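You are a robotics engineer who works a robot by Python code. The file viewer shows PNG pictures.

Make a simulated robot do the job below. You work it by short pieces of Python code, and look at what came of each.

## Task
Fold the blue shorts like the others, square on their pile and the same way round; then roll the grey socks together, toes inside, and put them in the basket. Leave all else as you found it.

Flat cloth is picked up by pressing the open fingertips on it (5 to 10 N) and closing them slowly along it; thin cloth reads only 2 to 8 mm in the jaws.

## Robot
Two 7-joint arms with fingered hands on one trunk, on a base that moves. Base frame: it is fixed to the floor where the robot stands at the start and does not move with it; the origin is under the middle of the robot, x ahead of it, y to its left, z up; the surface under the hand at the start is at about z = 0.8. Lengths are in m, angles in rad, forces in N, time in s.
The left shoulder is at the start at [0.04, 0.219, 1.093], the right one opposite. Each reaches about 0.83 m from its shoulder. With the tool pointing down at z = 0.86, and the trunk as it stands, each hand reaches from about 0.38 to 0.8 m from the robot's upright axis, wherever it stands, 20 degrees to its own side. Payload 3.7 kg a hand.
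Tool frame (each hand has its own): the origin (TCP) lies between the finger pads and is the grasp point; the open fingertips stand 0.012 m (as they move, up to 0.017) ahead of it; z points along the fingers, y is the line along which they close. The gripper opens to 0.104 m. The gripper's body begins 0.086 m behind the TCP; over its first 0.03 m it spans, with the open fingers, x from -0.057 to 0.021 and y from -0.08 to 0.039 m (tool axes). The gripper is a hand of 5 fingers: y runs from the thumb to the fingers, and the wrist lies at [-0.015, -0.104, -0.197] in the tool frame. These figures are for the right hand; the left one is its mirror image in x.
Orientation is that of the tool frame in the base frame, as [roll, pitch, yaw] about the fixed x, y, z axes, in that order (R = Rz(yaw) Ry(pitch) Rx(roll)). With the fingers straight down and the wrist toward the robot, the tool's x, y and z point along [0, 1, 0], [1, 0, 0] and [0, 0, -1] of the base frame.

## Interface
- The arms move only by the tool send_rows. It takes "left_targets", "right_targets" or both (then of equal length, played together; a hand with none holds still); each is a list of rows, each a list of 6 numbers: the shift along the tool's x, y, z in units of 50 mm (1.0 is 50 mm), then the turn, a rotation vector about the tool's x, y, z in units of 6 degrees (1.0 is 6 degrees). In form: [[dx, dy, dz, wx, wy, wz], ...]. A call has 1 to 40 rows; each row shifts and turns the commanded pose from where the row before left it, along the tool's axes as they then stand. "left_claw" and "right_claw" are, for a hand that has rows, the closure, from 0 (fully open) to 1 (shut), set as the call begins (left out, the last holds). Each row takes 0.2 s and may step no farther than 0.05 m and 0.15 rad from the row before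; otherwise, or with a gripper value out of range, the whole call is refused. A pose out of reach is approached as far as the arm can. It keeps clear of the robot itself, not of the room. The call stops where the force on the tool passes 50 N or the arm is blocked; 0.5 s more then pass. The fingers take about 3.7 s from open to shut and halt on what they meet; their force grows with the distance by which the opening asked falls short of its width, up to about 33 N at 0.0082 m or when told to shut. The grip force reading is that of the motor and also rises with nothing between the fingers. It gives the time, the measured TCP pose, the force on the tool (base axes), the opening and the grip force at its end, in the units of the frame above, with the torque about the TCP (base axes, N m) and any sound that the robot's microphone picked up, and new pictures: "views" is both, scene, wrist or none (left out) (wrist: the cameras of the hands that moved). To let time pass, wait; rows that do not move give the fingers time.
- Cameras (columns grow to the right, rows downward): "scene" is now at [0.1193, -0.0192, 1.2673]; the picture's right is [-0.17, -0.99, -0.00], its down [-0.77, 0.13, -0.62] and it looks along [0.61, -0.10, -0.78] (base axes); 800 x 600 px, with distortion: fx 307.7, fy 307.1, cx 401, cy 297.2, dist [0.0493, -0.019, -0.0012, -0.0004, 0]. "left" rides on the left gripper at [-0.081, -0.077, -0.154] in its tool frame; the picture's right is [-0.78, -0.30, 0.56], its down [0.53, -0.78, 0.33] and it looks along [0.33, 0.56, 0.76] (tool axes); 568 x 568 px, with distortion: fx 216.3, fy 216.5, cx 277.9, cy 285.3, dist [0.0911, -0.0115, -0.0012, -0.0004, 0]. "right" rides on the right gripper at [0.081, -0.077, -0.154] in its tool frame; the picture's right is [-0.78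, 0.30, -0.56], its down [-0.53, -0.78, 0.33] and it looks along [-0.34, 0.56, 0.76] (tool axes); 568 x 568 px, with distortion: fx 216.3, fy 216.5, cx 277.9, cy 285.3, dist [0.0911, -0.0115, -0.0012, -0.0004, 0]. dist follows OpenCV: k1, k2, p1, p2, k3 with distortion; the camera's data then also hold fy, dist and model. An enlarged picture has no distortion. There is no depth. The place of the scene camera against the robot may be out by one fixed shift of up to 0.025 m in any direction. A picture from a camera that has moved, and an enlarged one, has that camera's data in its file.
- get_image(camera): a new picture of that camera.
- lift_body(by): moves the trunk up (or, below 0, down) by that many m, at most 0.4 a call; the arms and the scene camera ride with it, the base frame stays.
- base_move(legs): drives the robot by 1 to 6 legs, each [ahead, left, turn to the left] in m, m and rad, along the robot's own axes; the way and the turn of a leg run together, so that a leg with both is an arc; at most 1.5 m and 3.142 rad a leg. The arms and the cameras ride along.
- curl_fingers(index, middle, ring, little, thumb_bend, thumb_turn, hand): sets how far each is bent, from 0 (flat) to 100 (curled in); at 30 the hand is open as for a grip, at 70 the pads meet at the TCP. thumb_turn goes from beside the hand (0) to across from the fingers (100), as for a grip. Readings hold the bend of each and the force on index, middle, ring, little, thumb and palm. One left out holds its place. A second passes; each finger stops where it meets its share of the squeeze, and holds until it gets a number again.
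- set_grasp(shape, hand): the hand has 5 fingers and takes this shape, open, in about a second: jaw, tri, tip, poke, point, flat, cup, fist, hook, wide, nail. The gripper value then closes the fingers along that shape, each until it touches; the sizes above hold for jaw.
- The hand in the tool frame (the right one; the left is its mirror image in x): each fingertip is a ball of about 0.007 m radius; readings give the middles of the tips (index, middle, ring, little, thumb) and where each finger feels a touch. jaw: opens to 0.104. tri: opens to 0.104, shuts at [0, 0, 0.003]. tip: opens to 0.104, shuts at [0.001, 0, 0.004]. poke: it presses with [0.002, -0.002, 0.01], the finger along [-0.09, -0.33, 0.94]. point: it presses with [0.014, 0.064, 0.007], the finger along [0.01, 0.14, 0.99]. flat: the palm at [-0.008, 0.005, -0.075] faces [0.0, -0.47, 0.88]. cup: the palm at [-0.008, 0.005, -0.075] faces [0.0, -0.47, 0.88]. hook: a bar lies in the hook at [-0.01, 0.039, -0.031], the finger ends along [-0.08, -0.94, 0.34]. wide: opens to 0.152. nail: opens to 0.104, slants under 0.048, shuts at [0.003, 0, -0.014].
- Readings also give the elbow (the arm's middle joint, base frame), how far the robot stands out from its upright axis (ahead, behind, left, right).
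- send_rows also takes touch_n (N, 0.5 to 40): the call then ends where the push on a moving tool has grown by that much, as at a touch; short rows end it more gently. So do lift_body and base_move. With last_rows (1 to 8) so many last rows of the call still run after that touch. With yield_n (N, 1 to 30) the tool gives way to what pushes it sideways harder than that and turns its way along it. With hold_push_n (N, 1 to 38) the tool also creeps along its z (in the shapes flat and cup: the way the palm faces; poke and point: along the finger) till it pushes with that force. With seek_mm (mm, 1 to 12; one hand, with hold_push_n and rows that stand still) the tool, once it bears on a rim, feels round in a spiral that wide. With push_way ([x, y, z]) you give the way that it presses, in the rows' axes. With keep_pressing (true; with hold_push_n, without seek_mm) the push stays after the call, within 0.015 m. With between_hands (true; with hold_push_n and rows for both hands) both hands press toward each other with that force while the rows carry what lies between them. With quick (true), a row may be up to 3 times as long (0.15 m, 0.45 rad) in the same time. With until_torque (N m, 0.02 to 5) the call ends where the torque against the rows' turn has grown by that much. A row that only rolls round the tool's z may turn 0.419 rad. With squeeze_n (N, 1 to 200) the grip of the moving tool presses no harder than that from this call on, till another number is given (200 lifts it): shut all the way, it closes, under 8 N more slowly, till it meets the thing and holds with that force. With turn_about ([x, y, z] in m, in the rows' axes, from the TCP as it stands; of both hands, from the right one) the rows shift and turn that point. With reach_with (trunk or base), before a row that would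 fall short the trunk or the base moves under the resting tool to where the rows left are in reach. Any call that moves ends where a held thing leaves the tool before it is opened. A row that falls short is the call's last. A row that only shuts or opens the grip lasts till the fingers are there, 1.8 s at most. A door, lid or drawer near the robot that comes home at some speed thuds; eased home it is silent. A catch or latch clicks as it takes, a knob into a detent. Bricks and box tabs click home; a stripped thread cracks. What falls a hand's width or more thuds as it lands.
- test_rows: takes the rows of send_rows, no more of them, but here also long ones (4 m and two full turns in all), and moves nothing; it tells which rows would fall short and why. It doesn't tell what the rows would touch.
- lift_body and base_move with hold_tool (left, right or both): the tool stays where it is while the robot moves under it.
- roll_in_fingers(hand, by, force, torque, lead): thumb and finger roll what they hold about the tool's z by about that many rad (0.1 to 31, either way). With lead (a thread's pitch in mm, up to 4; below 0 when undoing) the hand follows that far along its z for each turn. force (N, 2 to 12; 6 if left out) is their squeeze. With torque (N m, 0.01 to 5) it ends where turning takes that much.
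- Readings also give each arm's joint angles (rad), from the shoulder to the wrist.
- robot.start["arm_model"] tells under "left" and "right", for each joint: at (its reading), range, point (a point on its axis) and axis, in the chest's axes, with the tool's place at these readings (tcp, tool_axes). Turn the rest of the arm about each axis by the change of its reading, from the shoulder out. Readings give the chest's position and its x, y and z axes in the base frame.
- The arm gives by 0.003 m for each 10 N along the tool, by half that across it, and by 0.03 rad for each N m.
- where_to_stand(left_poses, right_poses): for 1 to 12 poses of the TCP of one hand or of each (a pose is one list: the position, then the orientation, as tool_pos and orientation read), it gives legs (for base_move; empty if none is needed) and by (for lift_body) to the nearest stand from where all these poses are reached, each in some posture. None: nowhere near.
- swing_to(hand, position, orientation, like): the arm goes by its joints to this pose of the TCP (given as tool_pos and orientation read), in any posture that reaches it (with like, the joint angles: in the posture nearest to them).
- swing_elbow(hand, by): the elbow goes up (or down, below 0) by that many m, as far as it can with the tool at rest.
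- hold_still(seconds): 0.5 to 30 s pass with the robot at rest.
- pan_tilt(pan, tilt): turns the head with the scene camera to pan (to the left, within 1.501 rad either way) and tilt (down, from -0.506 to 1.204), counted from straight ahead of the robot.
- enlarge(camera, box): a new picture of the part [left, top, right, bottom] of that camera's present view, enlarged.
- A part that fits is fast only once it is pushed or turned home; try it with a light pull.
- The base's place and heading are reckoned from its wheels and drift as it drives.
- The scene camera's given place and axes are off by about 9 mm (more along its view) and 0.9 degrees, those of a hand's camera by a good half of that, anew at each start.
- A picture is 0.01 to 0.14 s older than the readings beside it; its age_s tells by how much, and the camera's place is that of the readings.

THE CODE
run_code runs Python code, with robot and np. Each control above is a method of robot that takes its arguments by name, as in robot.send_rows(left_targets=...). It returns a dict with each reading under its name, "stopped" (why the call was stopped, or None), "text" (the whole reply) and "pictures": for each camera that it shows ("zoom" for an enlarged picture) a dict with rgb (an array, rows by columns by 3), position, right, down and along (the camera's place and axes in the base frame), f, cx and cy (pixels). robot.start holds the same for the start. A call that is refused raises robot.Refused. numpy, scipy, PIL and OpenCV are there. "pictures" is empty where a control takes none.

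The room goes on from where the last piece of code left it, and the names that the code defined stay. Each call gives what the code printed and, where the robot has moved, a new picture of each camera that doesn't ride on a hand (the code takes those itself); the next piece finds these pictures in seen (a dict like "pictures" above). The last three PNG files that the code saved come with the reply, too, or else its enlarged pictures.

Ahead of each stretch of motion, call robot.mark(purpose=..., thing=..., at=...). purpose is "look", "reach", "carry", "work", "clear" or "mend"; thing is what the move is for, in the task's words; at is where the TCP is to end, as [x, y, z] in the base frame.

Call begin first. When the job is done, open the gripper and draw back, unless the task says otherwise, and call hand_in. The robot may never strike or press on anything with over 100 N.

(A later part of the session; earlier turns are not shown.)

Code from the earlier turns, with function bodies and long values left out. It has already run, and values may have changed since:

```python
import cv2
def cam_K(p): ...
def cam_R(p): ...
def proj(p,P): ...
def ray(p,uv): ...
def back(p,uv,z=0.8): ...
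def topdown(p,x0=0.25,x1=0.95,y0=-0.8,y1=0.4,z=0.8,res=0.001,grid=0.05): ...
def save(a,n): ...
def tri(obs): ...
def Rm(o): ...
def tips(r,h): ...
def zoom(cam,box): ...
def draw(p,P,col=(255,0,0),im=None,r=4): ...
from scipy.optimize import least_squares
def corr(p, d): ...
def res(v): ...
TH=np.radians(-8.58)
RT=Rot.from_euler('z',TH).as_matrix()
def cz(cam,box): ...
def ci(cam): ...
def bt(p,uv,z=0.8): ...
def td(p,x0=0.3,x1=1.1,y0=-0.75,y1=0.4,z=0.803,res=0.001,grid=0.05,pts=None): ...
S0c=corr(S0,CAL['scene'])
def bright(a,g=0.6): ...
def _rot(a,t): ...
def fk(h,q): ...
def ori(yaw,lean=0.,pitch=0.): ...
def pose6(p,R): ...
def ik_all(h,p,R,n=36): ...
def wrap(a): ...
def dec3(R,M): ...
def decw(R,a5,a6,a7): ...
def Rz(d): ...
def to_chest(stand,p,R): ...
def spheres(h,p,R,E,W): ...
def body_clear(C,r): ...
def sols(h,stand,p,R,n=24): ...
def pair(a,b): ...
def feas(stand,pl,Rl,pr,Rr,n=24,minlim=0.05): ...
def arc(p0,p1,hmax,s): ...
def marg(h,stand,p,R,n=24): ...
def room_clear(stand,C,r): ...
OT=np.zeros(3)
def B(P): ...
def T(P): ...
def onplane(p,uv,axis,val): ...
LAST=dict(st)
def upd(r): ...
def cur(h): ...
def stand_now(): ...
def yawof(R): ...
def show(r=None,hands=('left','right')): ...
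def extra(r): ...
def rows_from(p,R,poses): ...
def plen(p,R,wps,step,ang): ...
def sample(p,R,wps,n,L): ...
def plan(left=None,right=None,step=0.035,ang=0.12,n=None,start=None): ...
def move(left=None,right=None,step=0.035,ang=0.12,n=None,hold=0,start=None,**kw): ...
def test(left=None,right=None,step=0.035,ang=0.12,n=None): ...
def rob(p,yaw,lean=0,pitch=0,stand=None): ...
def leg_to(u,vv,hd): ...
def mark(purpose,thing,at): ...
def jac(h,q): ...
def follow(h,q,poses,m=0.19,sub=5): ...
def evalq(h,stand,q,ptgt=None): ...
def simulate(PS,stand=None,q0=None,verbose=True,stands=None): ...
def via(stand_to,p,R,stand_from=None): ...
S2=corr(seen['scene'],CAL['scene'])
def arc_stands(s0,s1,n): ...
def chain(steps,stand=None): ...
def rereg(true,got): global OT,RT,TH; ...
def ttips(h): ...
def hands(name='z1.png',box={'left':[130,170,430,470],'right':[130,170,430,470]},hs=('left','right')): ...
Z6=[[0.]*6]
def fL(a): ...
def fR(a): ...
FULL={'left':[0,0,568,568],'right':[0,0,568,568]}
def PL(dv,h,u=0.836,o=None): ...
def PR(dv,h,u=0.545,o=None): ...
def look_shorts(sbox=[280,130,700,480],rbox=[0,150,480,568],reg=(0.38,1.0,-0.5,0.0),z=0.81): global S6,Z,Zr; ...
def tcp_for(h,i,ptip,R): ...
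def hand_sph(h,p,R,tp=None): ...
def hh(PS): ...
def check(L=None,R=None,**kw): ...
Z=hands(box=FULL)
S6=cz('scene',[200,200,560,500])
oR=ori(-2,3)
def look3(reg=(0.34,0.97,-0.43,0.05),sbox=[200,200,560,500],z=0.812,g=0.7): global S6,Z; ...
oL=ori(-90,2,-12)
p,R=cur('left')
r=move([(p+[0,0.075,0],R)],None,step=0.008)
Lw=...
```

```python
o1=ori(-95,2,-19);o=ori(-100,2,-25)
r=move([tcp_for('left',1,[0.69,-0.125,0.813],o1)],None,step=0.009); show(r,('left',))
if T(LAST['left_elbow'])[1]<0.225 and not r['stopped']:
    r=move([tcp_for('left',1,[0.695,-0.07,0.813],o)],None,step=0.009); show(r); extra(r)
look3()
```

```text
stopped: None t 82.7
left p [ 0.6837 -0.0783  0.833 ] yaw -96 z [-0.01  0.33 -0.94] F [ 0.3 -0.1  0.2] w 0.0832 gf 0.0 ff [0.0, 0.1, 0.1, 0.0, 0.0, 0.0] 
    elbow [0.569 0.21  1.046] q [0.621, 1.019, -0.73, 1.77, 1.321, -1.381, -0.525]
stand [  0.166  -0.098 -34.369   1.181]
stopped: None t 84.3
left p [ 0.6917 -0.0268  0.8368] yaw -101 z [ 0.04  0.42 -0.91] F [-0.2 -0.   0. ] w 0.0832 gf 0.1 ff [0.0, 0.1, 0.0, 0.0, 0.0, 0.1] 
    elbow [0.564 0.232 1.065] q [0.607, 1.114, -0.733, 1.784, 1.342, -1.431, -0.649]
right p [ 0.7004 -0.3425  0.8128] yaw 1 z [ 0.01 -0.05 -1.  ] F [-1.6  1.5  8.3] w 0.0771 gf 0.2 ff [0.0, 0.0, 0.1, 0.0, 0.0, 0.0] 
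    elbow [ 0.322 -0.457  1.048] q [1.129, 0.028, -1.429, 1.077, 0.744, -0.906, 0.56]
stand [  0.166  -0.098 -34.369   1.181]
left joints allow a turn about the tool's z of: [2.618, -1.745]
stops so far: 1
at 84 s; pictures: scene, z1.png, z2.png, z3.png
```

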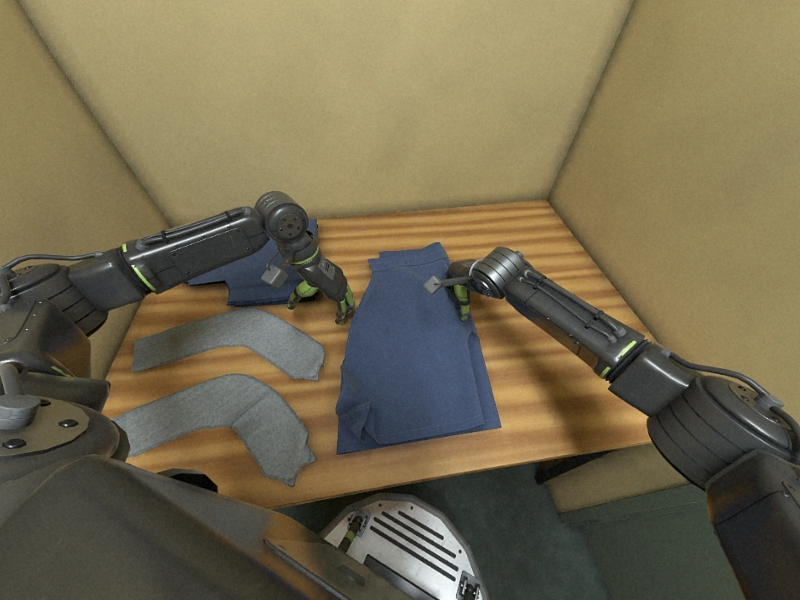

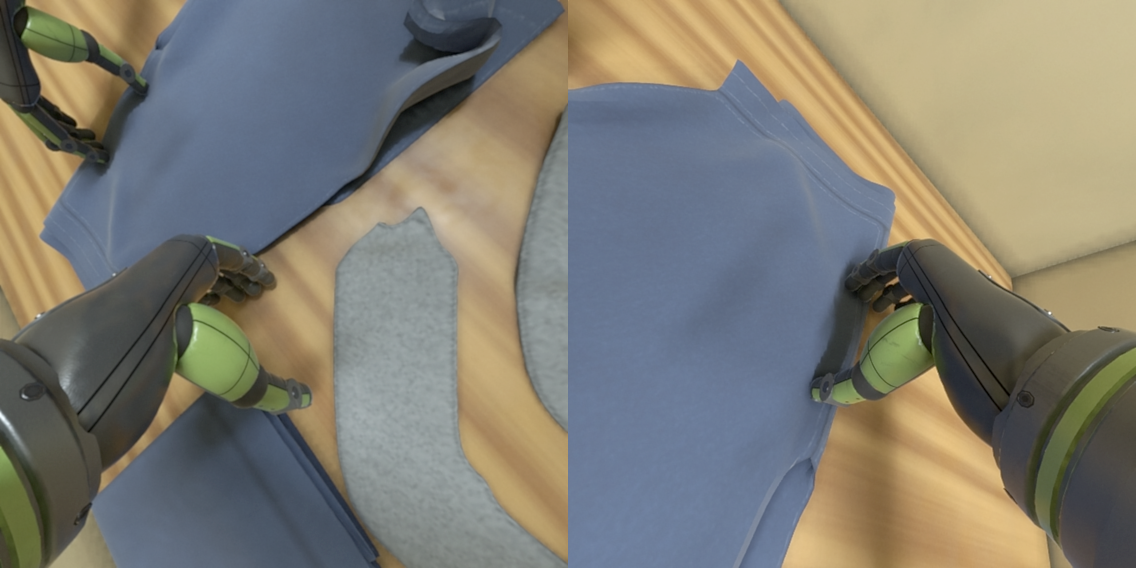

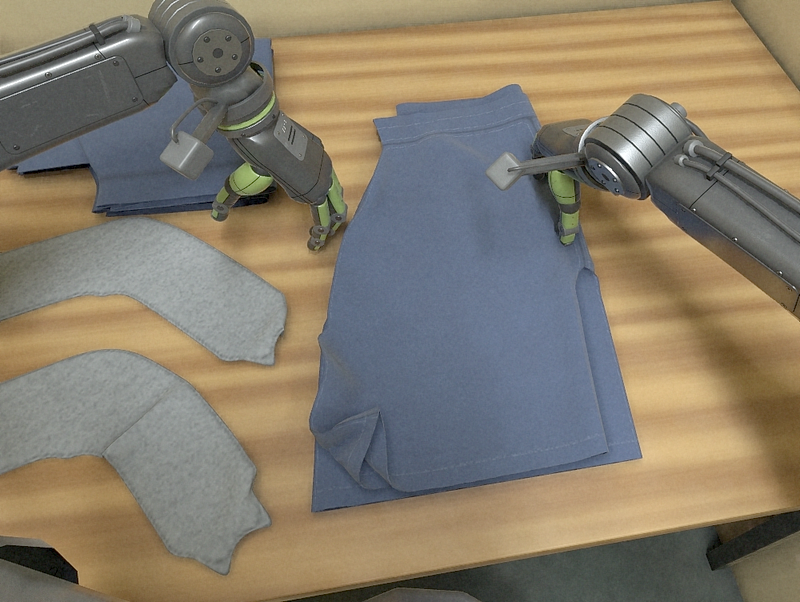

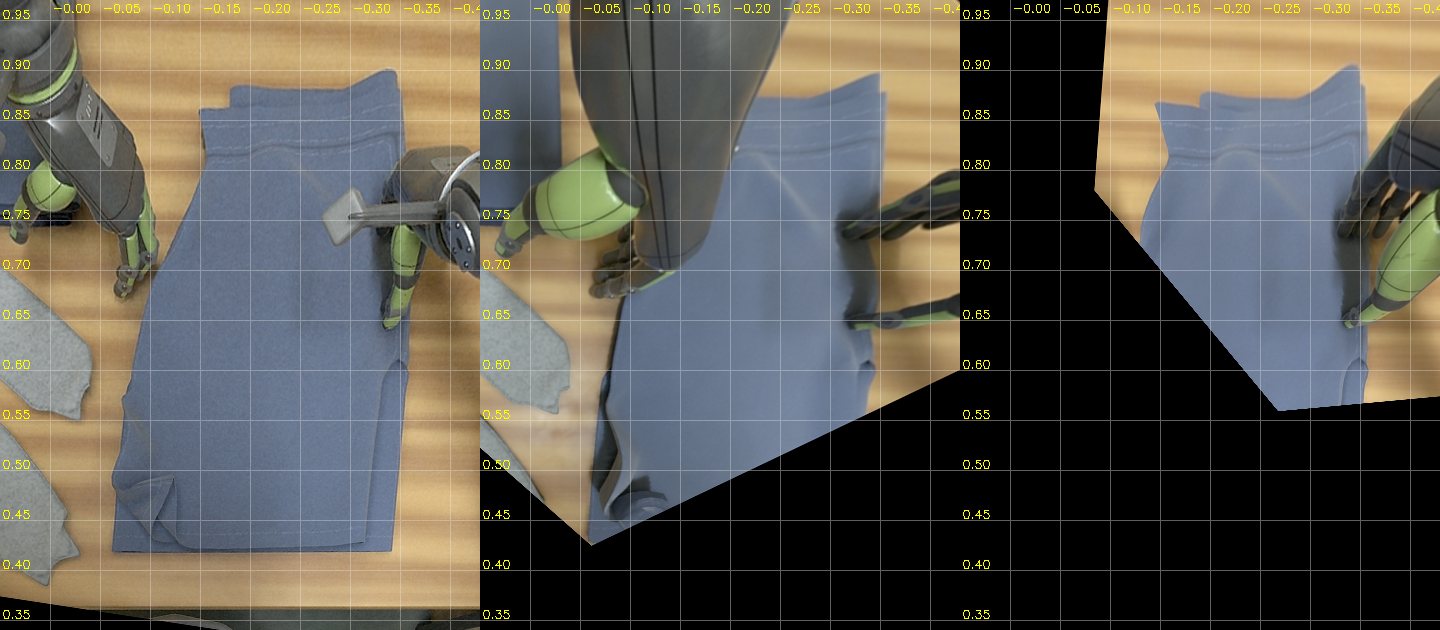

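```python
Zs=cz('scene',[325,385,405,465]); save(bright(Zs['rgb'],0.6),'z1.png')
oL=ori(-70,2,0); oR=ori(108,0,-10)
Lw=[(np.array([0.715,-0.09,0.875]),ori(-88,2,-14)),(np.array([0.755,-0.215,0.86]),oL),(np.array([0.757,-0.225,0.827]),oL)]
Rw=[(np.array([0.69,-0.343,0.85]),ori(5,3,0)),(np.array([0.56,-0.27,0.875]),ori(75,0,-5)),tcp_for('right',1,[0.52,-0.165,0.84],oR)]
ev=check(Lw,Rw)
c,q=chain([('move',Lw,Rw),('move',None,[tcp_for('right',1,[0.515,-0.16,0.814],oR),tcp_for('right',1,[0.415,-0.035,0.814],oR)])])
```

```text
sim left  room 0.071 body 0.162 lim 0.57 err 0.000 E [0.577 0.122 1.   ] q [ 0.71  0.69 -0.69  1.45  1.08 -1.07 -0.22]
  sim right room 0.139 body 0.091 lim 0.41 err 0.000 E [ 0.33  -0.452  1.07 ] q [ 1.2   0.01 -1.48  1.37  1.63 -1.38 -1.18]
  sim pair 0.052
  hands min 0.052 end 0.052 rows 18
move
  sim left  room 0.071 body 0.162 lim 0.57 err 0.000 E [0.577 0.122 1.   ] q [ 0.71  0.69 -0.69  1.45  1.08 -1.07 -0.22]
  sim right room 0.139 body 0.091 lim 0.41 err 0.000 E [ 0.33  -0.452  1.07 ] q [ 1.2   0.01 -1.48  1.37  1.63 -1.38 -1.18]
  sim pair 0.052
move
  sim left  room 0.125 body 0.162 lim 0.94 err 0.000 E [0.577 0.122 1.   ] q [ 0.71  0.69 -0.69  1.45  1.08 -1.07 -0.22]
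  sim right room 0.144 body 0.045 lim 0.28 err 0.000 E [ 0.336 -0.406  1.035] q [ 1.08 -0.12 -1.65  1.69  1.39 -1.25 -0.71]
  sim pair 0.055
at 84 s; pictures: z1.png
```

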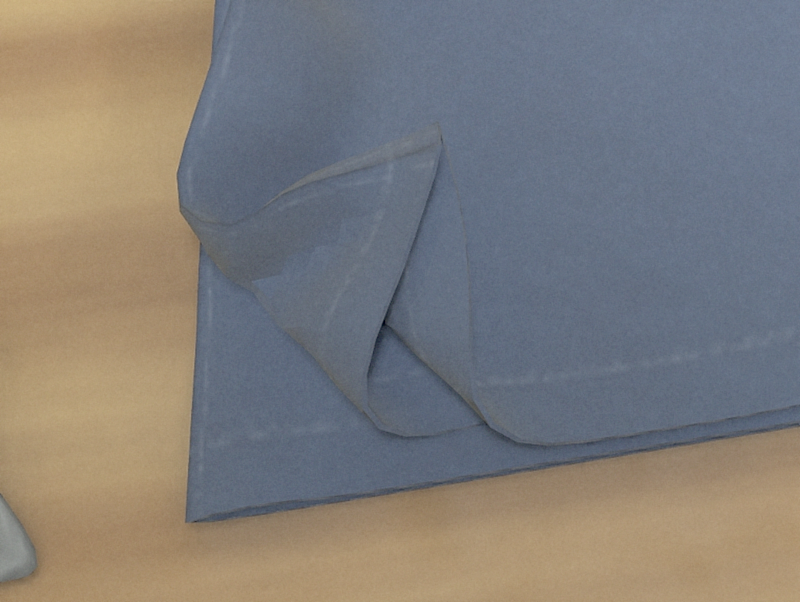

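```python
mark('mend','blue shorts',Rw[-1][0])
r=move(Lw,Rw); show(r)
r=upd(robot.send_rows(left_targets=Z6*7,hold_push_n=6,keep_pressing=True)); show(r,('left',))
oR=ori(115,2,-10)
Rw=[tcp_for('right',1,[0.515,-0.152,0.8135],oR),tcp_for('right',1,[0.47,-0.10,0.8135],oR),tcp_for('right',1,[0.425,-0.04,0.814],ori(112,2,-8))]
ev=check(None,Rw,step=0.009)
mark('mend','blue shorts',Rw[-1][0])
r=move(None,Rw,step=0.009); show(r); extra(r)
look3()
```

```text
stopped: None t 88.3
left p [ 0.7574 -0.2254  0.8267] yaw -70 z [-0.03 -0.01 -1.  ] F [-0.1 -0.1  0.2] w 0.0832 gf 0.1 ff [0.0, 0.0, 0.0, 0.0, 0.1, 0.0] 
    elbow [0.577 0.123 1.   ] q [0.693, 0.705, -0.682, 1.482, 1.077, -1.07, -0.204]
right p [ 0.5229 -0.2085  0.8478] yaw 108 z [ 0.04 -0.17 -0.98] F [-0.3 -0.  -0.7] w 0.084 gf 0.1 ff [0.0, 0.1, 0.1, 0.1, 0.1, 0.0] 
    elbow [ 0.332 -0.456  1.067] q [1.196, 0.007, -1.484, 1.379, 1.62, -1.391, -1.166]
stand [  0.166  -0.098 -34.369   1.181]
stopped: None t 90.1
left p [ 0.7571 -0.2255  0.8139] yaw -70 z [-0.03 -0.02 -1.  ] F [-0.3  0.7  5.9] w 0.0832 gf 0.1 ff [0.1, 0.1, 0.0, 0.1, 0.0, 0.1] 
    elbow [0.574 0.123 0.995] q [0.674, 0.698, -0.684, 1.461, 1.072, -1.035, -0.225]
stand [  0.166  -0.098 -34.369   1.182]
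  sim left  room 0.120 body 0.162 lim 0.97 err 0.000 E [0.572 0.127 0.995] q [ 0.67  0.7  -0.68  1.46  1.07 -1.03 -0.22]
  sim right room 0.141 body 0.064 lim 0.31 err 0.000 E [ 0.33  -0.414  1.031] q [ 1.07 -0.09 -1.61  1.65  1.43 -1.25 -0.87]
  sim pair 0.045
  hands min 0.047 end 0.111 rows 19
stopped: None t 95.1
left p [ 0.7576 -0.2269  0.8139] yaw -70 z [-0.03 -0.02 -1.  ] F [ 0.4 -0.4  5.8] w 0.0707 gf 0.5 ff [0.1, 0.1, 0.0, 0.0, 0.1, 0.1] 
    elbow [0.574 0.121 0.995] q [0.677, 0.693, -0.686, 1.454, 1.07, -1.037, -0.227]
right p [ 0.4328 -0.088   0.8241] yaw 112 z [ 0.09 -0.12 -0.99] F [-0.4 -0.2 -0.1] w 0.084 gf 0.1 ff [0.0, 0.0, 0.1, 0.0, 0.0, 0.1] 
    elbow [ 0.334 -0.419  1.033] q [1.08, -0.094, -1.628, 1.669, 1.426, -1.234, -0.853]
stand [  0.166  -0.098 -34.369   1.182]
right joints allow a turn about the tool's z of: [1.396, -0.698]
stops so far: 1
at 95 s; pictures: scene, z1.png, z2.png, z3.png
```

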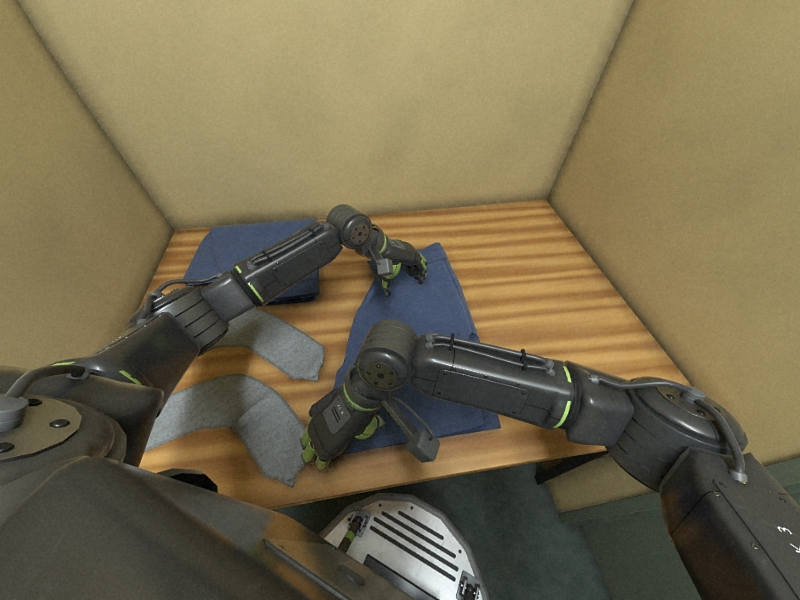

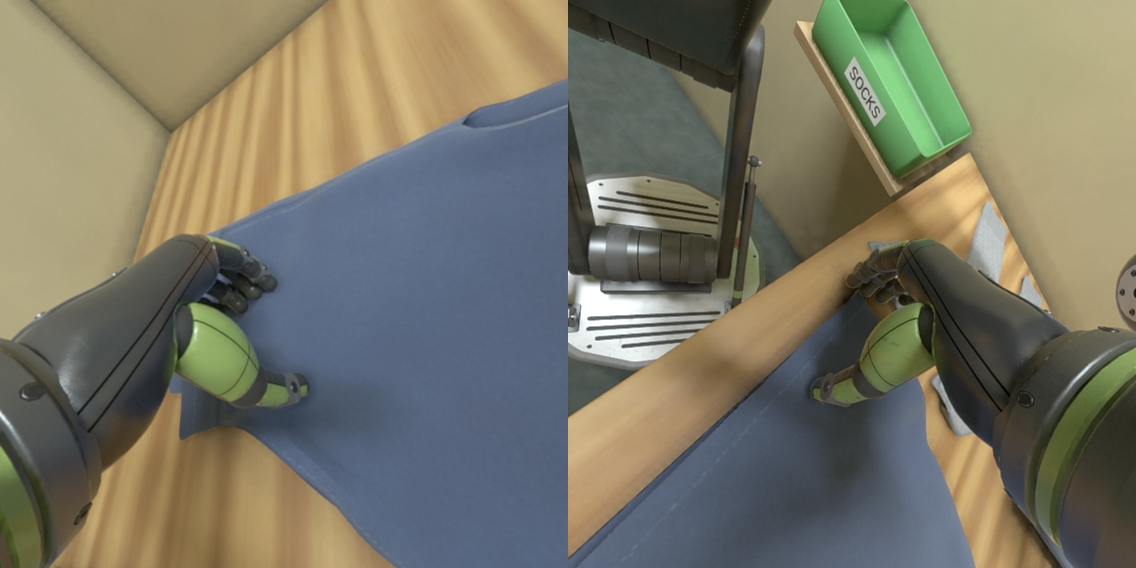

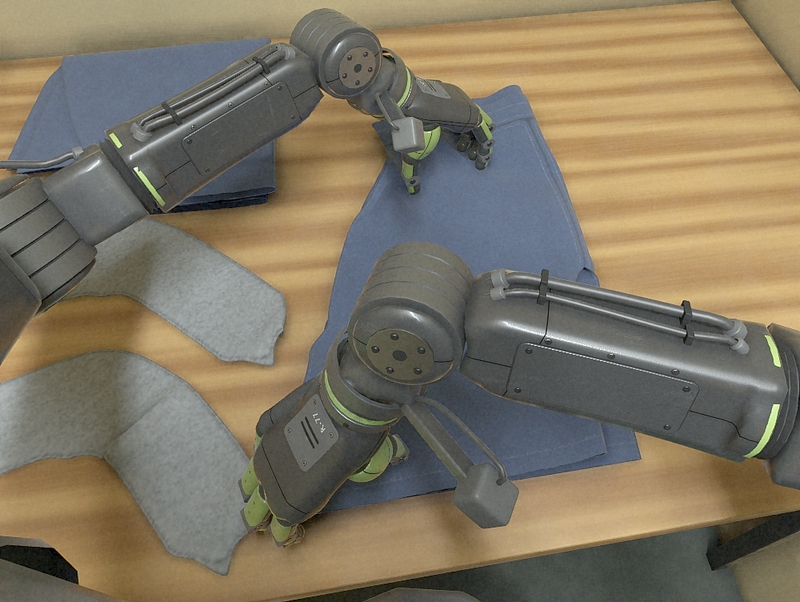

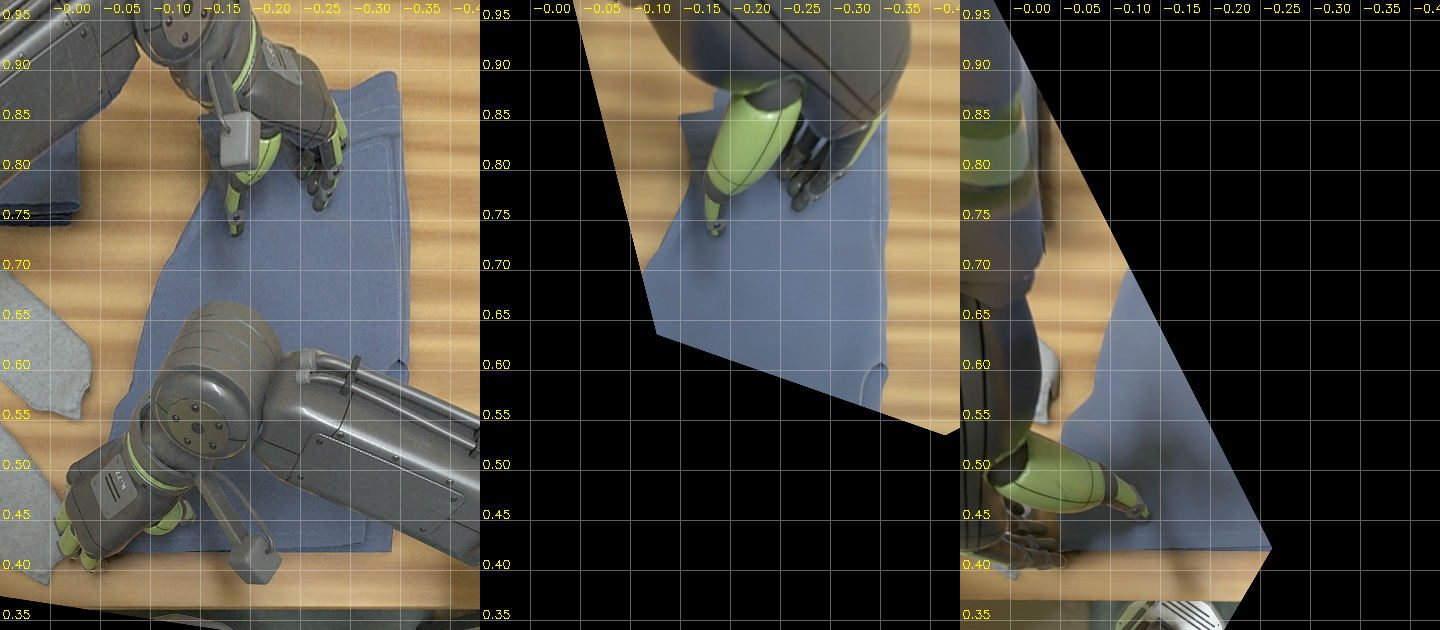

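```python
Rtr1=cz('right',[0,0,284,380])
zc=LAST['chest position'][2]
S3s=(0.22,-0.19,-4,zc)
oL,oR=ori(-20,4),ori(20,-4)
Lw=[(np.array([0.755,-0.215,0.86]),ori(-66,2)),(np.array([0.74,-0.15,0.90]),ori(-30,3))]
Rw=[(np.array([0.445,-0.105,0.875]),ori(105,2,-5)),(np.array([0.60,-0.37,0.90]),ori(35,-2))]
def W2(u,z,pitch=0,dv=0): return ([(np.array([u,-0.188+dv,z]),ori(-20,4,pitch))],[(np.array([u,-0.338+dv,z]),ori(20,-4,pitch))])
ev=check(Lw,Rw)
c,q=chain([('move',Lw,Rw),('hold',S3s),('move',*W2(0.845,0.815)),('move',*W2(0.85,0.82)),('move',*W2(0.74,0.92,10)),('hold',(0.0,-0.19,-4,zc)),('move',*W2(0.648,0.985,20)),('move',*W2(0.48,0.83,25))])
a,b=W2(0.845,0.815); print(hh({'left':a,'right':b})); a,b=W2(0.845,0.815,25); print(hh({'left':a,'right':b}))
```

```text
sim left  room 0.103 body 0.167 lim 0.63 err 0.000 E [0.561 0.187 1.013] q [ 0.56  0.88 -0.54  1.95  0.68 -1.37  0.74]
  sim right room 0.119 body 0.077 lim 0.35 err 0.000 E [ 0.25  -0.541  1.072] q [ 1.17  0.38 -1.25  1.45  1.37 -1.06 -0.25]
  sim pair 0.078
  hands min 0.077 end 0.160 rows 12
move
  sim left  room 0.103 body 0.167 lim 0.63 err 0.000 E [0.561 0.187 1.013] q [ 0.56  0.88 -0.54  1.95  0.68 -1.37  0.74]
  sim right room 0.119 body 0.077 lim 0.35 err 0.000 E [ 0.25  -0.541  1.072] q [ 1.17  0.38 -1.25  1.45  1.37 -1.06 -0.25]
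  sim pair 0.078
hold
  sim left  room 0.107 body 0.131 lim 0.62 err 0.000 E [0.499 0.144 0.99 ] q [ 0.8   0.47 -0.81  1.8   0.69 -1.38  0.46]
  sim right room -0.030 body 0.140 lim 0.85 err 0.000 E [ 0.362 -0.69   1.093] q [ 0.94  1.08 -1.18  2.25  0.98 -1.01  0.51]
  sim pair 0.159
move
  sim left  room 0.110 body 0.094 lim 0.60 err 0.000 E [0.527 0.056 0.992] q [ 0.88  0.19 -0.86  1.14  0.54 -1.06  0.43]
  sim right room -0.018 body 0.132 lim 0.82 err 0.000 E [ 0.5   -0.538  1.046] q [ 1.07  0.41 -1.21  1.1   1.01 -0.84  0.26]
  sim pair 0.011
move
  sim left  room 0.121 body 0.094 lim 0.59 err 0.000 E [0.53  0.054 0.996] q [ 0.9   0.19 -0.86  1.12  0.55 -1.06  0.42]
  sim right room 0.125 body 0.131 lim 0.80 err 0.000 E [ 0.503 -0.535  1.049] q [ 1.08  0.4  -1.21  1.08  1.03 -0.84  0.25]
  sim pair 0.011
move
  sim left  room 0.095 body 0.099 lim 0.61 err 0.000 E [0.493 0.117 0.97 ] q [ 0.74  0.38 -0.83  1.91  0.37 -1.4   0.72]
  sim right room 0.026 body 0.143 lim 0.90 err 0.000 E [ 0.433 -0.634  1.062] q [ 1.    0.78 -1.13  1.9   0.75 -1.    0.72]
  sim pair 0.014
hold
  sim left  room 0.100 body 0.101 lim 0.44 err 0.000 E [0.354 0.006 1.079] q [ 1.19  0.04 -0.77  0.65  0.67 -0.86  0.17]
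  sim right room 0.034 body 0.112 lim 0.52 err 0.000 E [ 0.33  -0.452  1.113] q [ 1.32  0.12 -1.06  0.45  1.27 -0.74 -0.22]
  sim pair 0.026
move
  sim left  room 0.146 body 0.106 lim 0.54 err 0.000 E [0.318 0.09  1.016] q [ 0.95  0.3  -0.77  1.52  0.43 -1.13  0.57]
  sim right room 0.071 body 0.130 lim 0.71 err 0.000 E [ 0.267 -0.589  1.086] q [ 1.17  0.59 -1.11  1.47  0.87 -0.81  0.49]
  sim pair 0.030
move
  sim left  room 0.093 body 0.097 lim 0.73 err 0.000 E [0.17  0.141 0.908] q [ 0.33  0.44 -0.88  1.98 -0.17 -0.98  0.89]
  sim right room 0.022 body 0.163 lim 1.05 err 0.000 E [ 0.124 -0.638  0.987] q [ 0.49  0.82 -1.    1.97  0.08 -0.66  0.98]
  sim pair 0.040
[0.0124]
[0.0485]
at 95 s; pictures: 172_zoom.png
```

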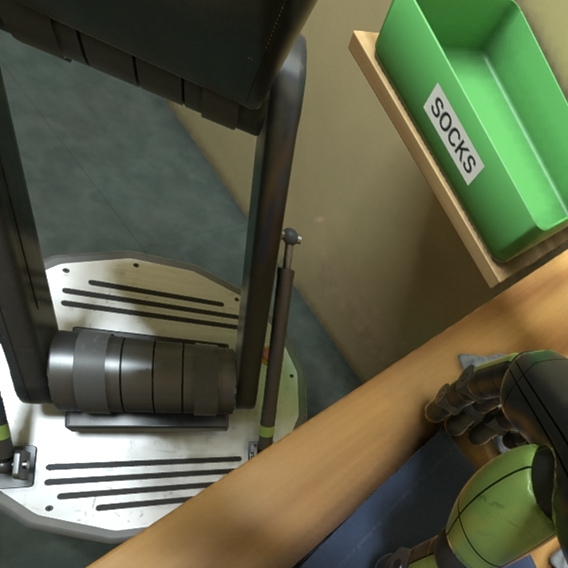

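```python
S3s=(0.21,-0.15,-5,zc); S4s=(0.0,-0.14,-5,zc)
Lw=[(np.array([0.757,-0.215,0.86]),ori(-66,2)),(np.array([0.80,-0.15,0.88]),ori(-25,4))]
Rw=[(np.array([0.445,-0.11,0.875]),ori(105,2,-5)),(np.array([0.735,-0.345,0.89]),ori(22,-3))]
ev=check(Lw,Rw)
c,q=chain([('move',Lw,Rw),('hold',S3s),('move',*W2(0.845,0.815)),('move',*W2(0.76,0.92,10)),('hold',S4s),('move',*W2(0.648,0.985,20)),('move',*W2(0.48,0.83,25))])
tt=test(Lw,Rw)
```

```text
sim left  room 0.122 body 0.167 lim 0.72 err 0.000 E [0.569 0.164 1.008] q [ 0.62  0.81 -0.54  1.7   0.65 -1.28  0.67]
  sim right room 0.163 body 0.077 lim 0.29 err 0.000 E [ 0.355 -0.425  1.099] q [ 1.28 -0.11 -1.23  0.66  1.35 -0.95 -0.32]
  sim pair 0.059
  hands min 0.065 end 0.084 rows 14
move
  sim left  room 0.122 body 0.167 lim 0.72 err 0.000 E [0.569 0.164 1.008] q [ 0.62  0.81 -0.54  1.7   0.65 -1.28  0.67]
  sim right room 0.163 body 0.077 lim 0.29 err 0.000 E [ 0.355 -0.425  1.099] q [ 1.28 -0.11 -1.23  0.66  1.35 -0.95 -0.32]
  sim pair 0.059
hold
  sim left  room 0.121 body 0.110 lim 0.70 err 0.000 E [0.521 0.124 0.998] q [ 0.89  0.3  -0.83  1.44  0.62 -1.27  0.44]
  sim right room 0.061 body 0.094 lim 0.39 err 0.000 E [ 0.425 -0.599  1.082] q [ 1.1   0.79 -1.23  1.71  1.02 -1.    0.47]
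  sim pair 0.081
move
  sim left  room 0.122 body 0.084 lim 0.50 err 0.000 E [0.529 0.06  1.001] q [ 0.92  0.1  -0.87  1.02  0.51 -1.03  0.45]
  sim right room 0.078 body 0.136 lim 0.83 err 0.000 E [ 0.487 -0.507  1.057] q [ 1.11  0.43 -1.25  0.99  1.16 -0.79  0.11]
  sim pair 0.011
move
  sim left  room 0.103 body 0.089 lim 0.57 err 0.000 E [0.506 0.118 0.978] q [ 0.81  0.27 -0.86  1.74  0.34 -1.36  0.72]
  sim right room 0.057 body 0.150 lim 0.95 err 0.000 E [ 0.419 -0.603  1.079] q [ 1.08  0.8  -1.18  1.75  0.9  -0.89  0.57]
  sim pair 0.015
hold
  sim left  room 0.108 body 0.034 lim 0.00 err 0.732 E [ 0.267 -0.066  1.373] q [ 2.21 -0.4  -0.06  0.03  1.6  -0.32 -0.85]
  sim right room 0.066 body 0.107 lim 0.45 err 0.249 E [ 0.299 -0.451  1.063] q [ 1.16  0.27 -1.28  0.33  1.26 -0.75 -0.43]
  sim pair 0.026
move
  sim left  room -0.286 body 0.121 lim 0.00 err 1.290 E [0.097 0.239 1.453] q [-0.03  2.57  0.54  0.03  1.66 -2.01 -3.  ]
  sim right room 0.095 body 0.128 lim 0.68 err 0.000 E [ 0.249 -0.565  1.103] q [ 1.22  0.68 -1.18  1.43  1.03 -0.72  0.38]
  sim pair 0.462
move
  sim left  room -0.067 body 0.158 lim 0.00 err 0.614 E [0.324 0.211 1.293] q [-1.15  2.57  1.46  0.03  2.86 -2.01 -3.  ]
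  sim right room 0.047 body 0.175 lim 1.14 err 0.000 E [ 0.104 -0.613  1.011] q [ 0.5   0.93 -0.99  1.94  0.17 -0.52  0.94]
  sim pair 0.458
14 rows: every row is in reach
left fingertips at the last pose, as now bent (base frame): [[0.797, -0.308, 0.873], [0.807, -0.294, 0.873], [0.812, -0.278, 0.875], [0.822, -0.264, 0.886], [0.729, -0.254, 0.874]]
right fingertips at the last pose, as now bent (base frame): [[0.715, -0.446, 0.885], [0.719, -0.463, 0.884], [0.723, -0.48, 0.888], [0.727, -0.495, 0.902], [0.622, -0.473, 0.886]]
at 95 s; pictures: scene
```

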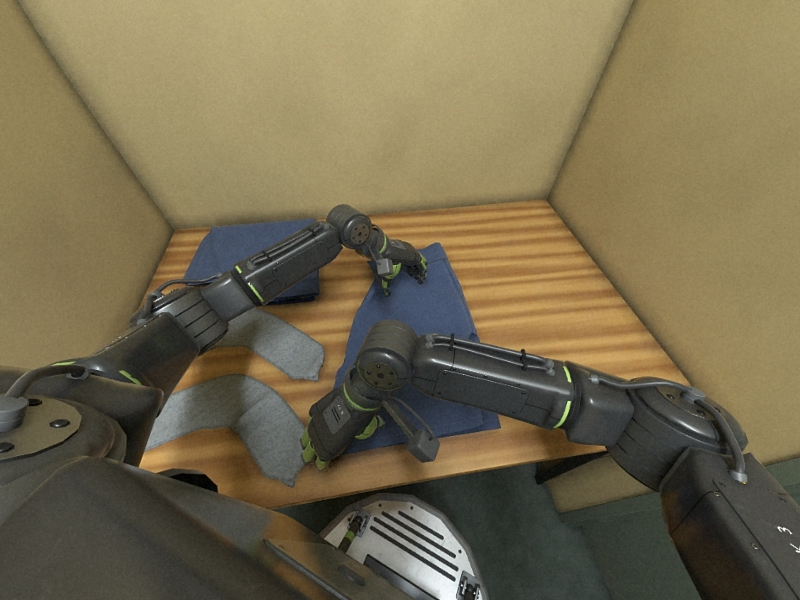

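```python
mark('reach','blue shorts',[0.845,-0.338,0.83])
r=move(Lw,Rw); show(r)
S7=cz('scene',[200,200,560,500]); save(bright(td(S7,0.34,0.97,-0.43,0.05,z=0.81),0.7),'z1.png')
if not r['stopped']:
    r=upd(robot.base_move(legs=[leg_to(*S3s[:3])],hold_tool='both')); show(r); extra(r)
    r=upd(robot.pan_tilt(pan=-0.05,tilt=0.95))
    S8=ci('scene'); save(td(S8),'td.png')
```

```text
stopped: None t 99.1
left p [ 0.7995 -0.1487  0.8763] yaw -25 z [-0.04 -0.06 -1.  ] F [-0.2  0.2 -0.1] w 0.084 gf 0.0 ff [0.0, 0.1, 0.0, 0.0, 0.1, 0.0] 
    elbow [0.568 0.166 1.008] q [0.6, 0.827, -0.531, 1.73, 0.66, -1.288, 0.679]
right p [ 0.7339 -0.3448  0.8886] yaw 22 z [-0.02  0.05 -1.  ] F [-0.2 -0.3 -0.1] w 0.084 gf 0.1 ff [0.0, 0.0, 0.0, 0.1, 0.1, 0.0] 
    elbow [ 0.353 -0.441  1.101] q [1.295, -0.072, -1.307, 0.737, 1.389, -0.934, -0.262]
stand [  0.166  -0.098 -34.369   1.181]
stopped: None t 103.9
left p [ 0.7998 -0.1417  0.877 ] yaw -24 z [-0.04 -0.06 -1.  ] F [ 0.2  0.3 -0.2] w 0.084 gf 0.1 ff [0.0, 0.1, 0.0, 0.0, 0.1, 0.0] 
    elbow [0.517 0.13  0.996] q [0.873, 0.316, -0.826, 1.473, 0.618, -1.278, 0.452]
right p [ 0.7359 -0.339   0.8887] yaw 22 z [-0.02  0.06 -1.  ] F [-0.1 -0.3  0. ] w 0.084 gf 0.1 ff [0.0, 0.0, 0.0, 0.0, 0.1, 0.1] 
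    elbow [ 0.434 -0.605  1.094] q [1.161, 0.813, -1.325, 1.747, 1.023, -0.958, 0.539]
stand [ 0.215 -0.15  -4.518  1.182]
stops so far: 1
at 105 s; pictures: scene, z1.png, td.png
```

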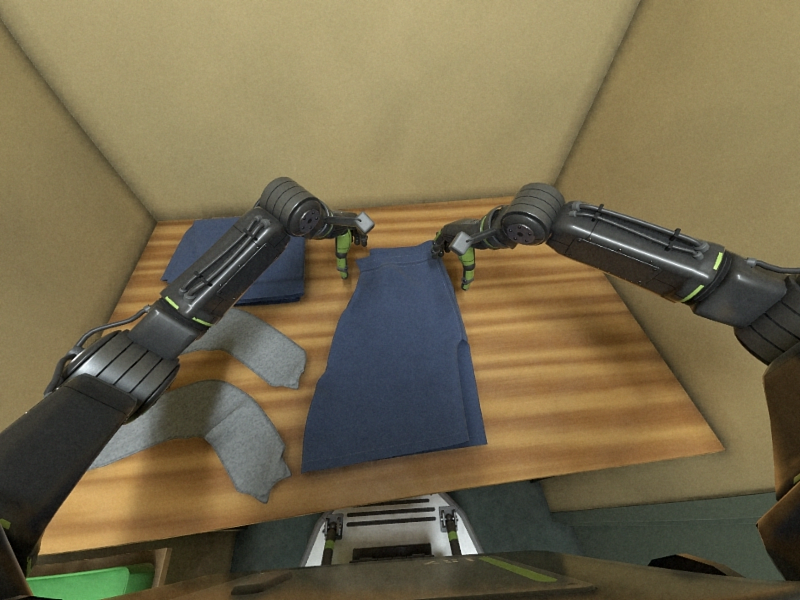

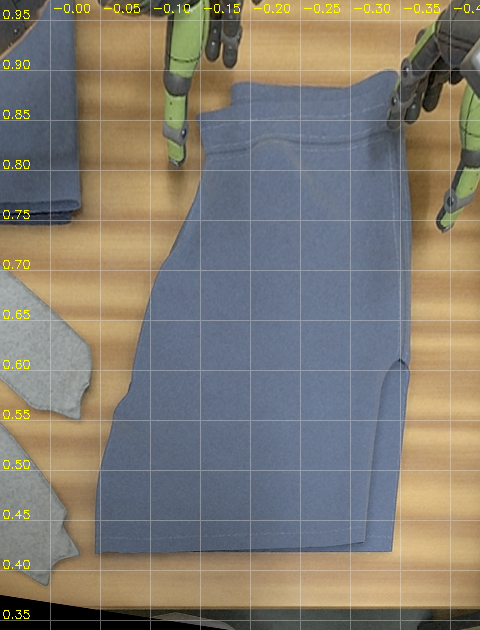

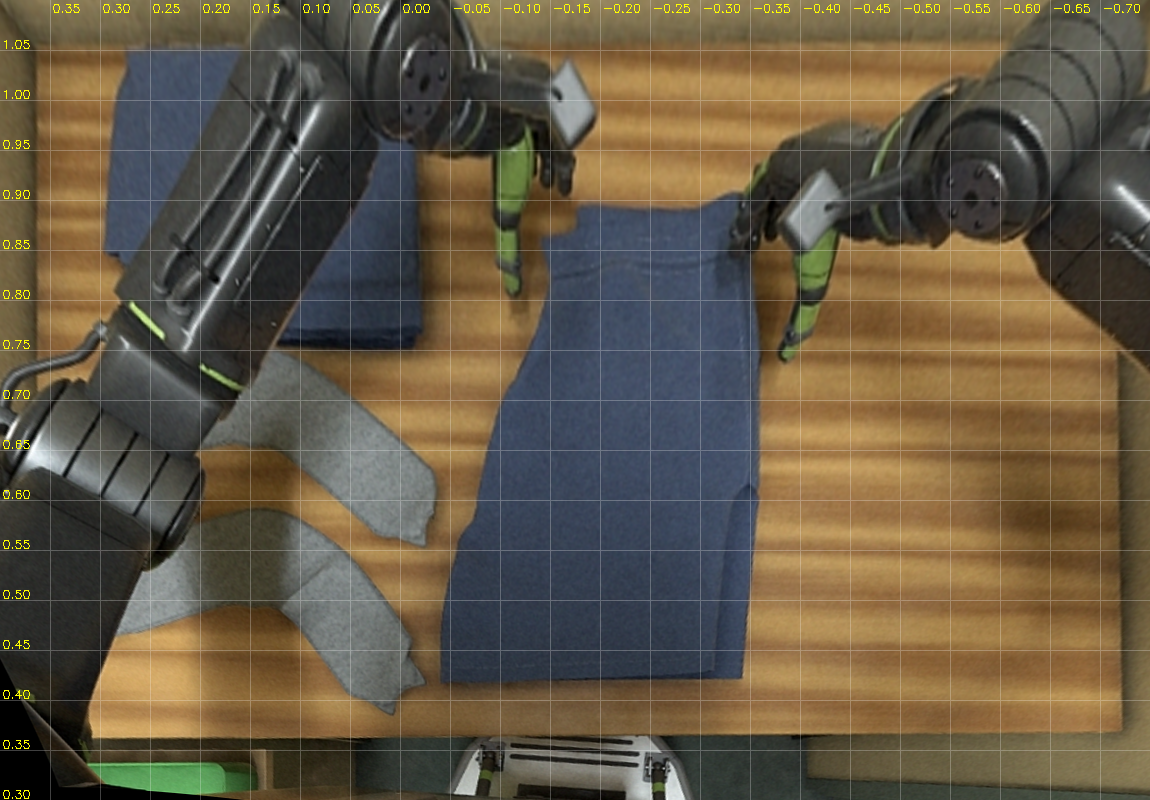

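```python
def edgefit(p,segs,z=0.8):
    """segs: (axis,value,from,to): table edges; returns measured edge points in table axes"""
    out=[]
    for ax,val,a,b in segs:
        for t in np.linspace(a,b,9):
            d=np.arange(-0.025,0.025,0.0005); prof=0
            for dt in np.linspace(-0.006,0.006,5):
                P=np.zeros((len(d),3));P[:,2]=z;P[:,ax]=val+d;P[:,1-ax]=t+dt
                uv=proj(p,B(P)).astype(np.float32)
                c=cv2.remap(np.ascontiguousarray(p['rgb']),uv[:,:1],uv[:,1:],cv2.INTER_LINEAR)[:,0].astype(float)+3
                prof=prof+np.log(c[:,0]/c[:,1])+0.3*np.log(c[:,0])
            g=np.gradient(cv2.GaussianBlur(prof.reshape(-1,1),(1,9),2).ravel())
            sgn=1 if (val<0.4 and ax==0) or (ax==1 and val<0) else -1
            out.append((ax,val,t,val+d[np.argmax(sgn*g)]))
    return np.array(out)
def autoreg(p,segs,apply=True):
    E=edgefit(p,segs)
    def f(x):
        r_=[]
        for ax,val,t,m in E:
            q=np.array([m,t]) if ax==0 else np.array([t,m])
            q2=Rz(x[2])[:2,:2]@(q-[0.7,-0.2])+[0.7,-0.2]+x[:2]; r_.append((q2[int(ax)]-val)/0.001)
        return np.r_[r_,x[:2]/0.03,x[2]/3]
    s=least_squares(f,np.zeros(3),loss='cauchy'); x=s.x
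    print('reg',x,'med res mm',np.median(np.abs(s.fun)).round(2),[np.median(s.fun[i*9:i*9+9]).round(1) for i in range(len(segs))])
    if apply:
        got=np.array([[0.4,0.3],[1.0,-0.7],[0.4,-0.7]]); true=(got-[0.7,-0.2])@Rz(x[2])[:2,:2].T+[0.7,-0.2]+x[:2]; rereg(true,got)
# reference edges as the first picture shows them
_RT,_OT,_TH=RT,OT,TH; TH=np.radians(-8.58);RT=Rz(-8.58);OT=np.zeros(3)
for p_ in (S0c,S2):
    E=edgefit(p_,[(0,0.366,-0.6,0.1),(0,1.059,-0.65,-0.1),(1,-0.724,0.75,1.0),(1,0.354,0.75,1.0)]); print([np.median(E[i*9:i*9+9,3]).round(4) for i in range(4)])
RT,OT,TH=_RT,_OT,_TH
autoreg(S8,[(0,0.366,-0.65,0.1),(0,1.059,-0.47,-0.2),(1,-0.724,0.4,0.7),(1,0.354,0.85,1.02)])
Z=[cz('left',[200,100,568,468]),cz('right',[0,100,368,468])]; S6=cz('scene',[300,200,500,350])
save(bright(np.hstack([td(p_,0.72,0.95,-0.41,-0.1,z=0.81,res=0.0007) for p_ in (S6,Z[0],Z[1])]),0.7),'z3.png')
save(bright(np.hstack([Z[0]['rgb'],Z[1]['rgb']]),0.7),'z1.png')
```

```text
[np.float64(0.358), np.float64(1.063), np.float64(-0.726), np.float64(0.357)]
[np.float64(0.362), np.float64(1.063), np.float64(-0.7285), np.float64(0.3575)]
reg [ 0.0028 -0.006  -1.4614] med res mm 1.49 [np.float64(-2.4), np.float64(2.7), np.float64(-1.0), np.float64(0.3)]
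TH -7.771442868034004 OT [-0.0089 -0.0147  0.    ] res 1.3877787807814457e-16
at 105 s; pictures: z3.png, z1.png
```

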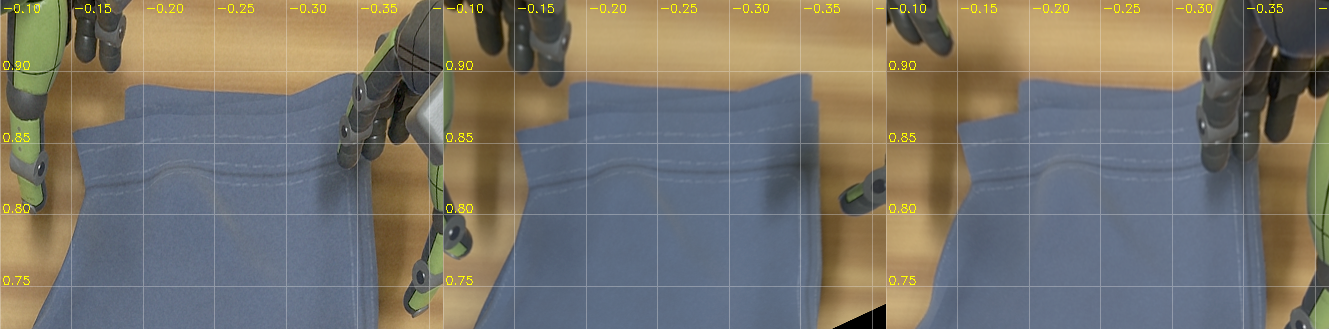

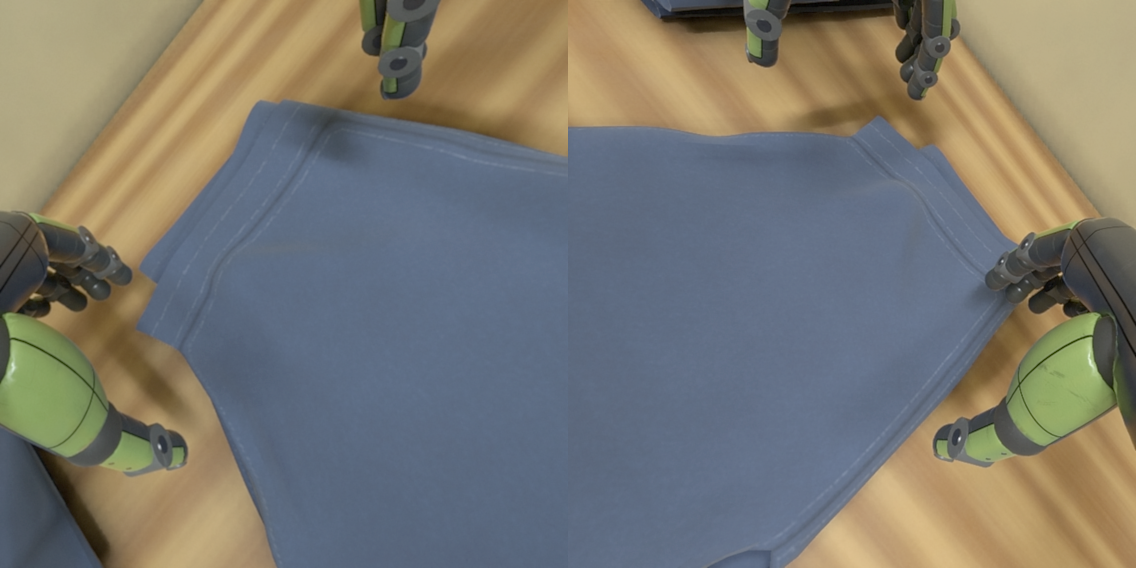

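```python
def autoreg(p,segs,apply=True):
    E=edgefit(p,segs); n=len(segs)
    sl=[];w=[]
    for i,s in enumerate(segs):
        e=E[i*9:i*9+9]; ss=[(e[b,3]-e[a,3])/(e[b,2]-e[a,2]) for a in range(9) for b in range(a+2,9)]
        sl.append(np.median(ss)*(1 if s[0]==0 else -1)); w.append(abs(s[3]-s[2])**3)
    th=np.degrees(np.average(sl,weights=w)); c=np.array([0.7,-0.2]); d=[[],[]]
    for ax,val,t,m in E:
        q=np.array([m,t]) if ax==0 else np.array([t,m]); d[int(ax)].append(val-(Rz(th)[:2,:2]@(q-c)+c)[int(ax)])
    per=[[np.median(np.array(x)[i:i+9]) for i in range(0,len(x),9)] for x in d]
    x=np.array([np.mean(per[0]),np.mean(per[1])]); print('slopes',np.degrees(sl).round(2),'th %.2f'%th,'du',np.round(per[0],4),'dv',np.round(per[1],4))
    if apply:
        got=np.array([[0.4,0.3],[1.0,-0.7],[0.4,-0.7]]); rereg((got-c)@Rz(th)[:2,:2].T+c+x,got)
autoreg(S8,[(0,0.362,-0.65,0.1),(0,1.063,-0.47,-0.2),(1,-0.727,0.4,0.7),(1,0.357,0.85,1.02)])
save(bright(np.hstack([td(p_,0.72,0.95,-0.41,-0.1,z=0.81,res=0.0007) for p_ in (S6,Z[0],Z[1])]),0.7),'z3.png')
save(td(S8),'td.png'); show()
```

```text
slopes [1.04 0.45 0.61 1.17] th 0.99 du [-0.0051 -0.0005] dv [ 0.0009 -0.0024]
TH -8.759653769895584 OT [-0.0009 -0.003   0.    ] res 2.220446049250313e-16
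left p [ 0.8006 -0.1494  0.8765] yaw -25 z [-0.04 -0.06 -1.  ] F [ 0.4  0.1 -0.1] w 0.084 gf 0.0 ff [0.1, 0.0, 0.1, 0.1, 0.0, 0.0] 
    elbow [0.52  0.125 0.996] q [0.873, 0.314, -0.826, 1.473, 0.618, -1.278, 0.452]
right p [ 0.7354 -0.346   0.8885] yaw 22 z [-0.02  0.06 -1.  ] F [-0.3 -0.4 -0.1] w 0.084 gf 0.0 ff [0.0, 0.0, 0.1, 0.0, 0.0, 0.0] 
    elbow [ 0.432 -0.609  1.094] q [1.161, 0.812, -1.325, 1.747, 1.023, -0.958, 0.539]
stand [ 0.216 -0.152 -4.991  1.182]
at 105 s; pictures: z3.png, td.png
```

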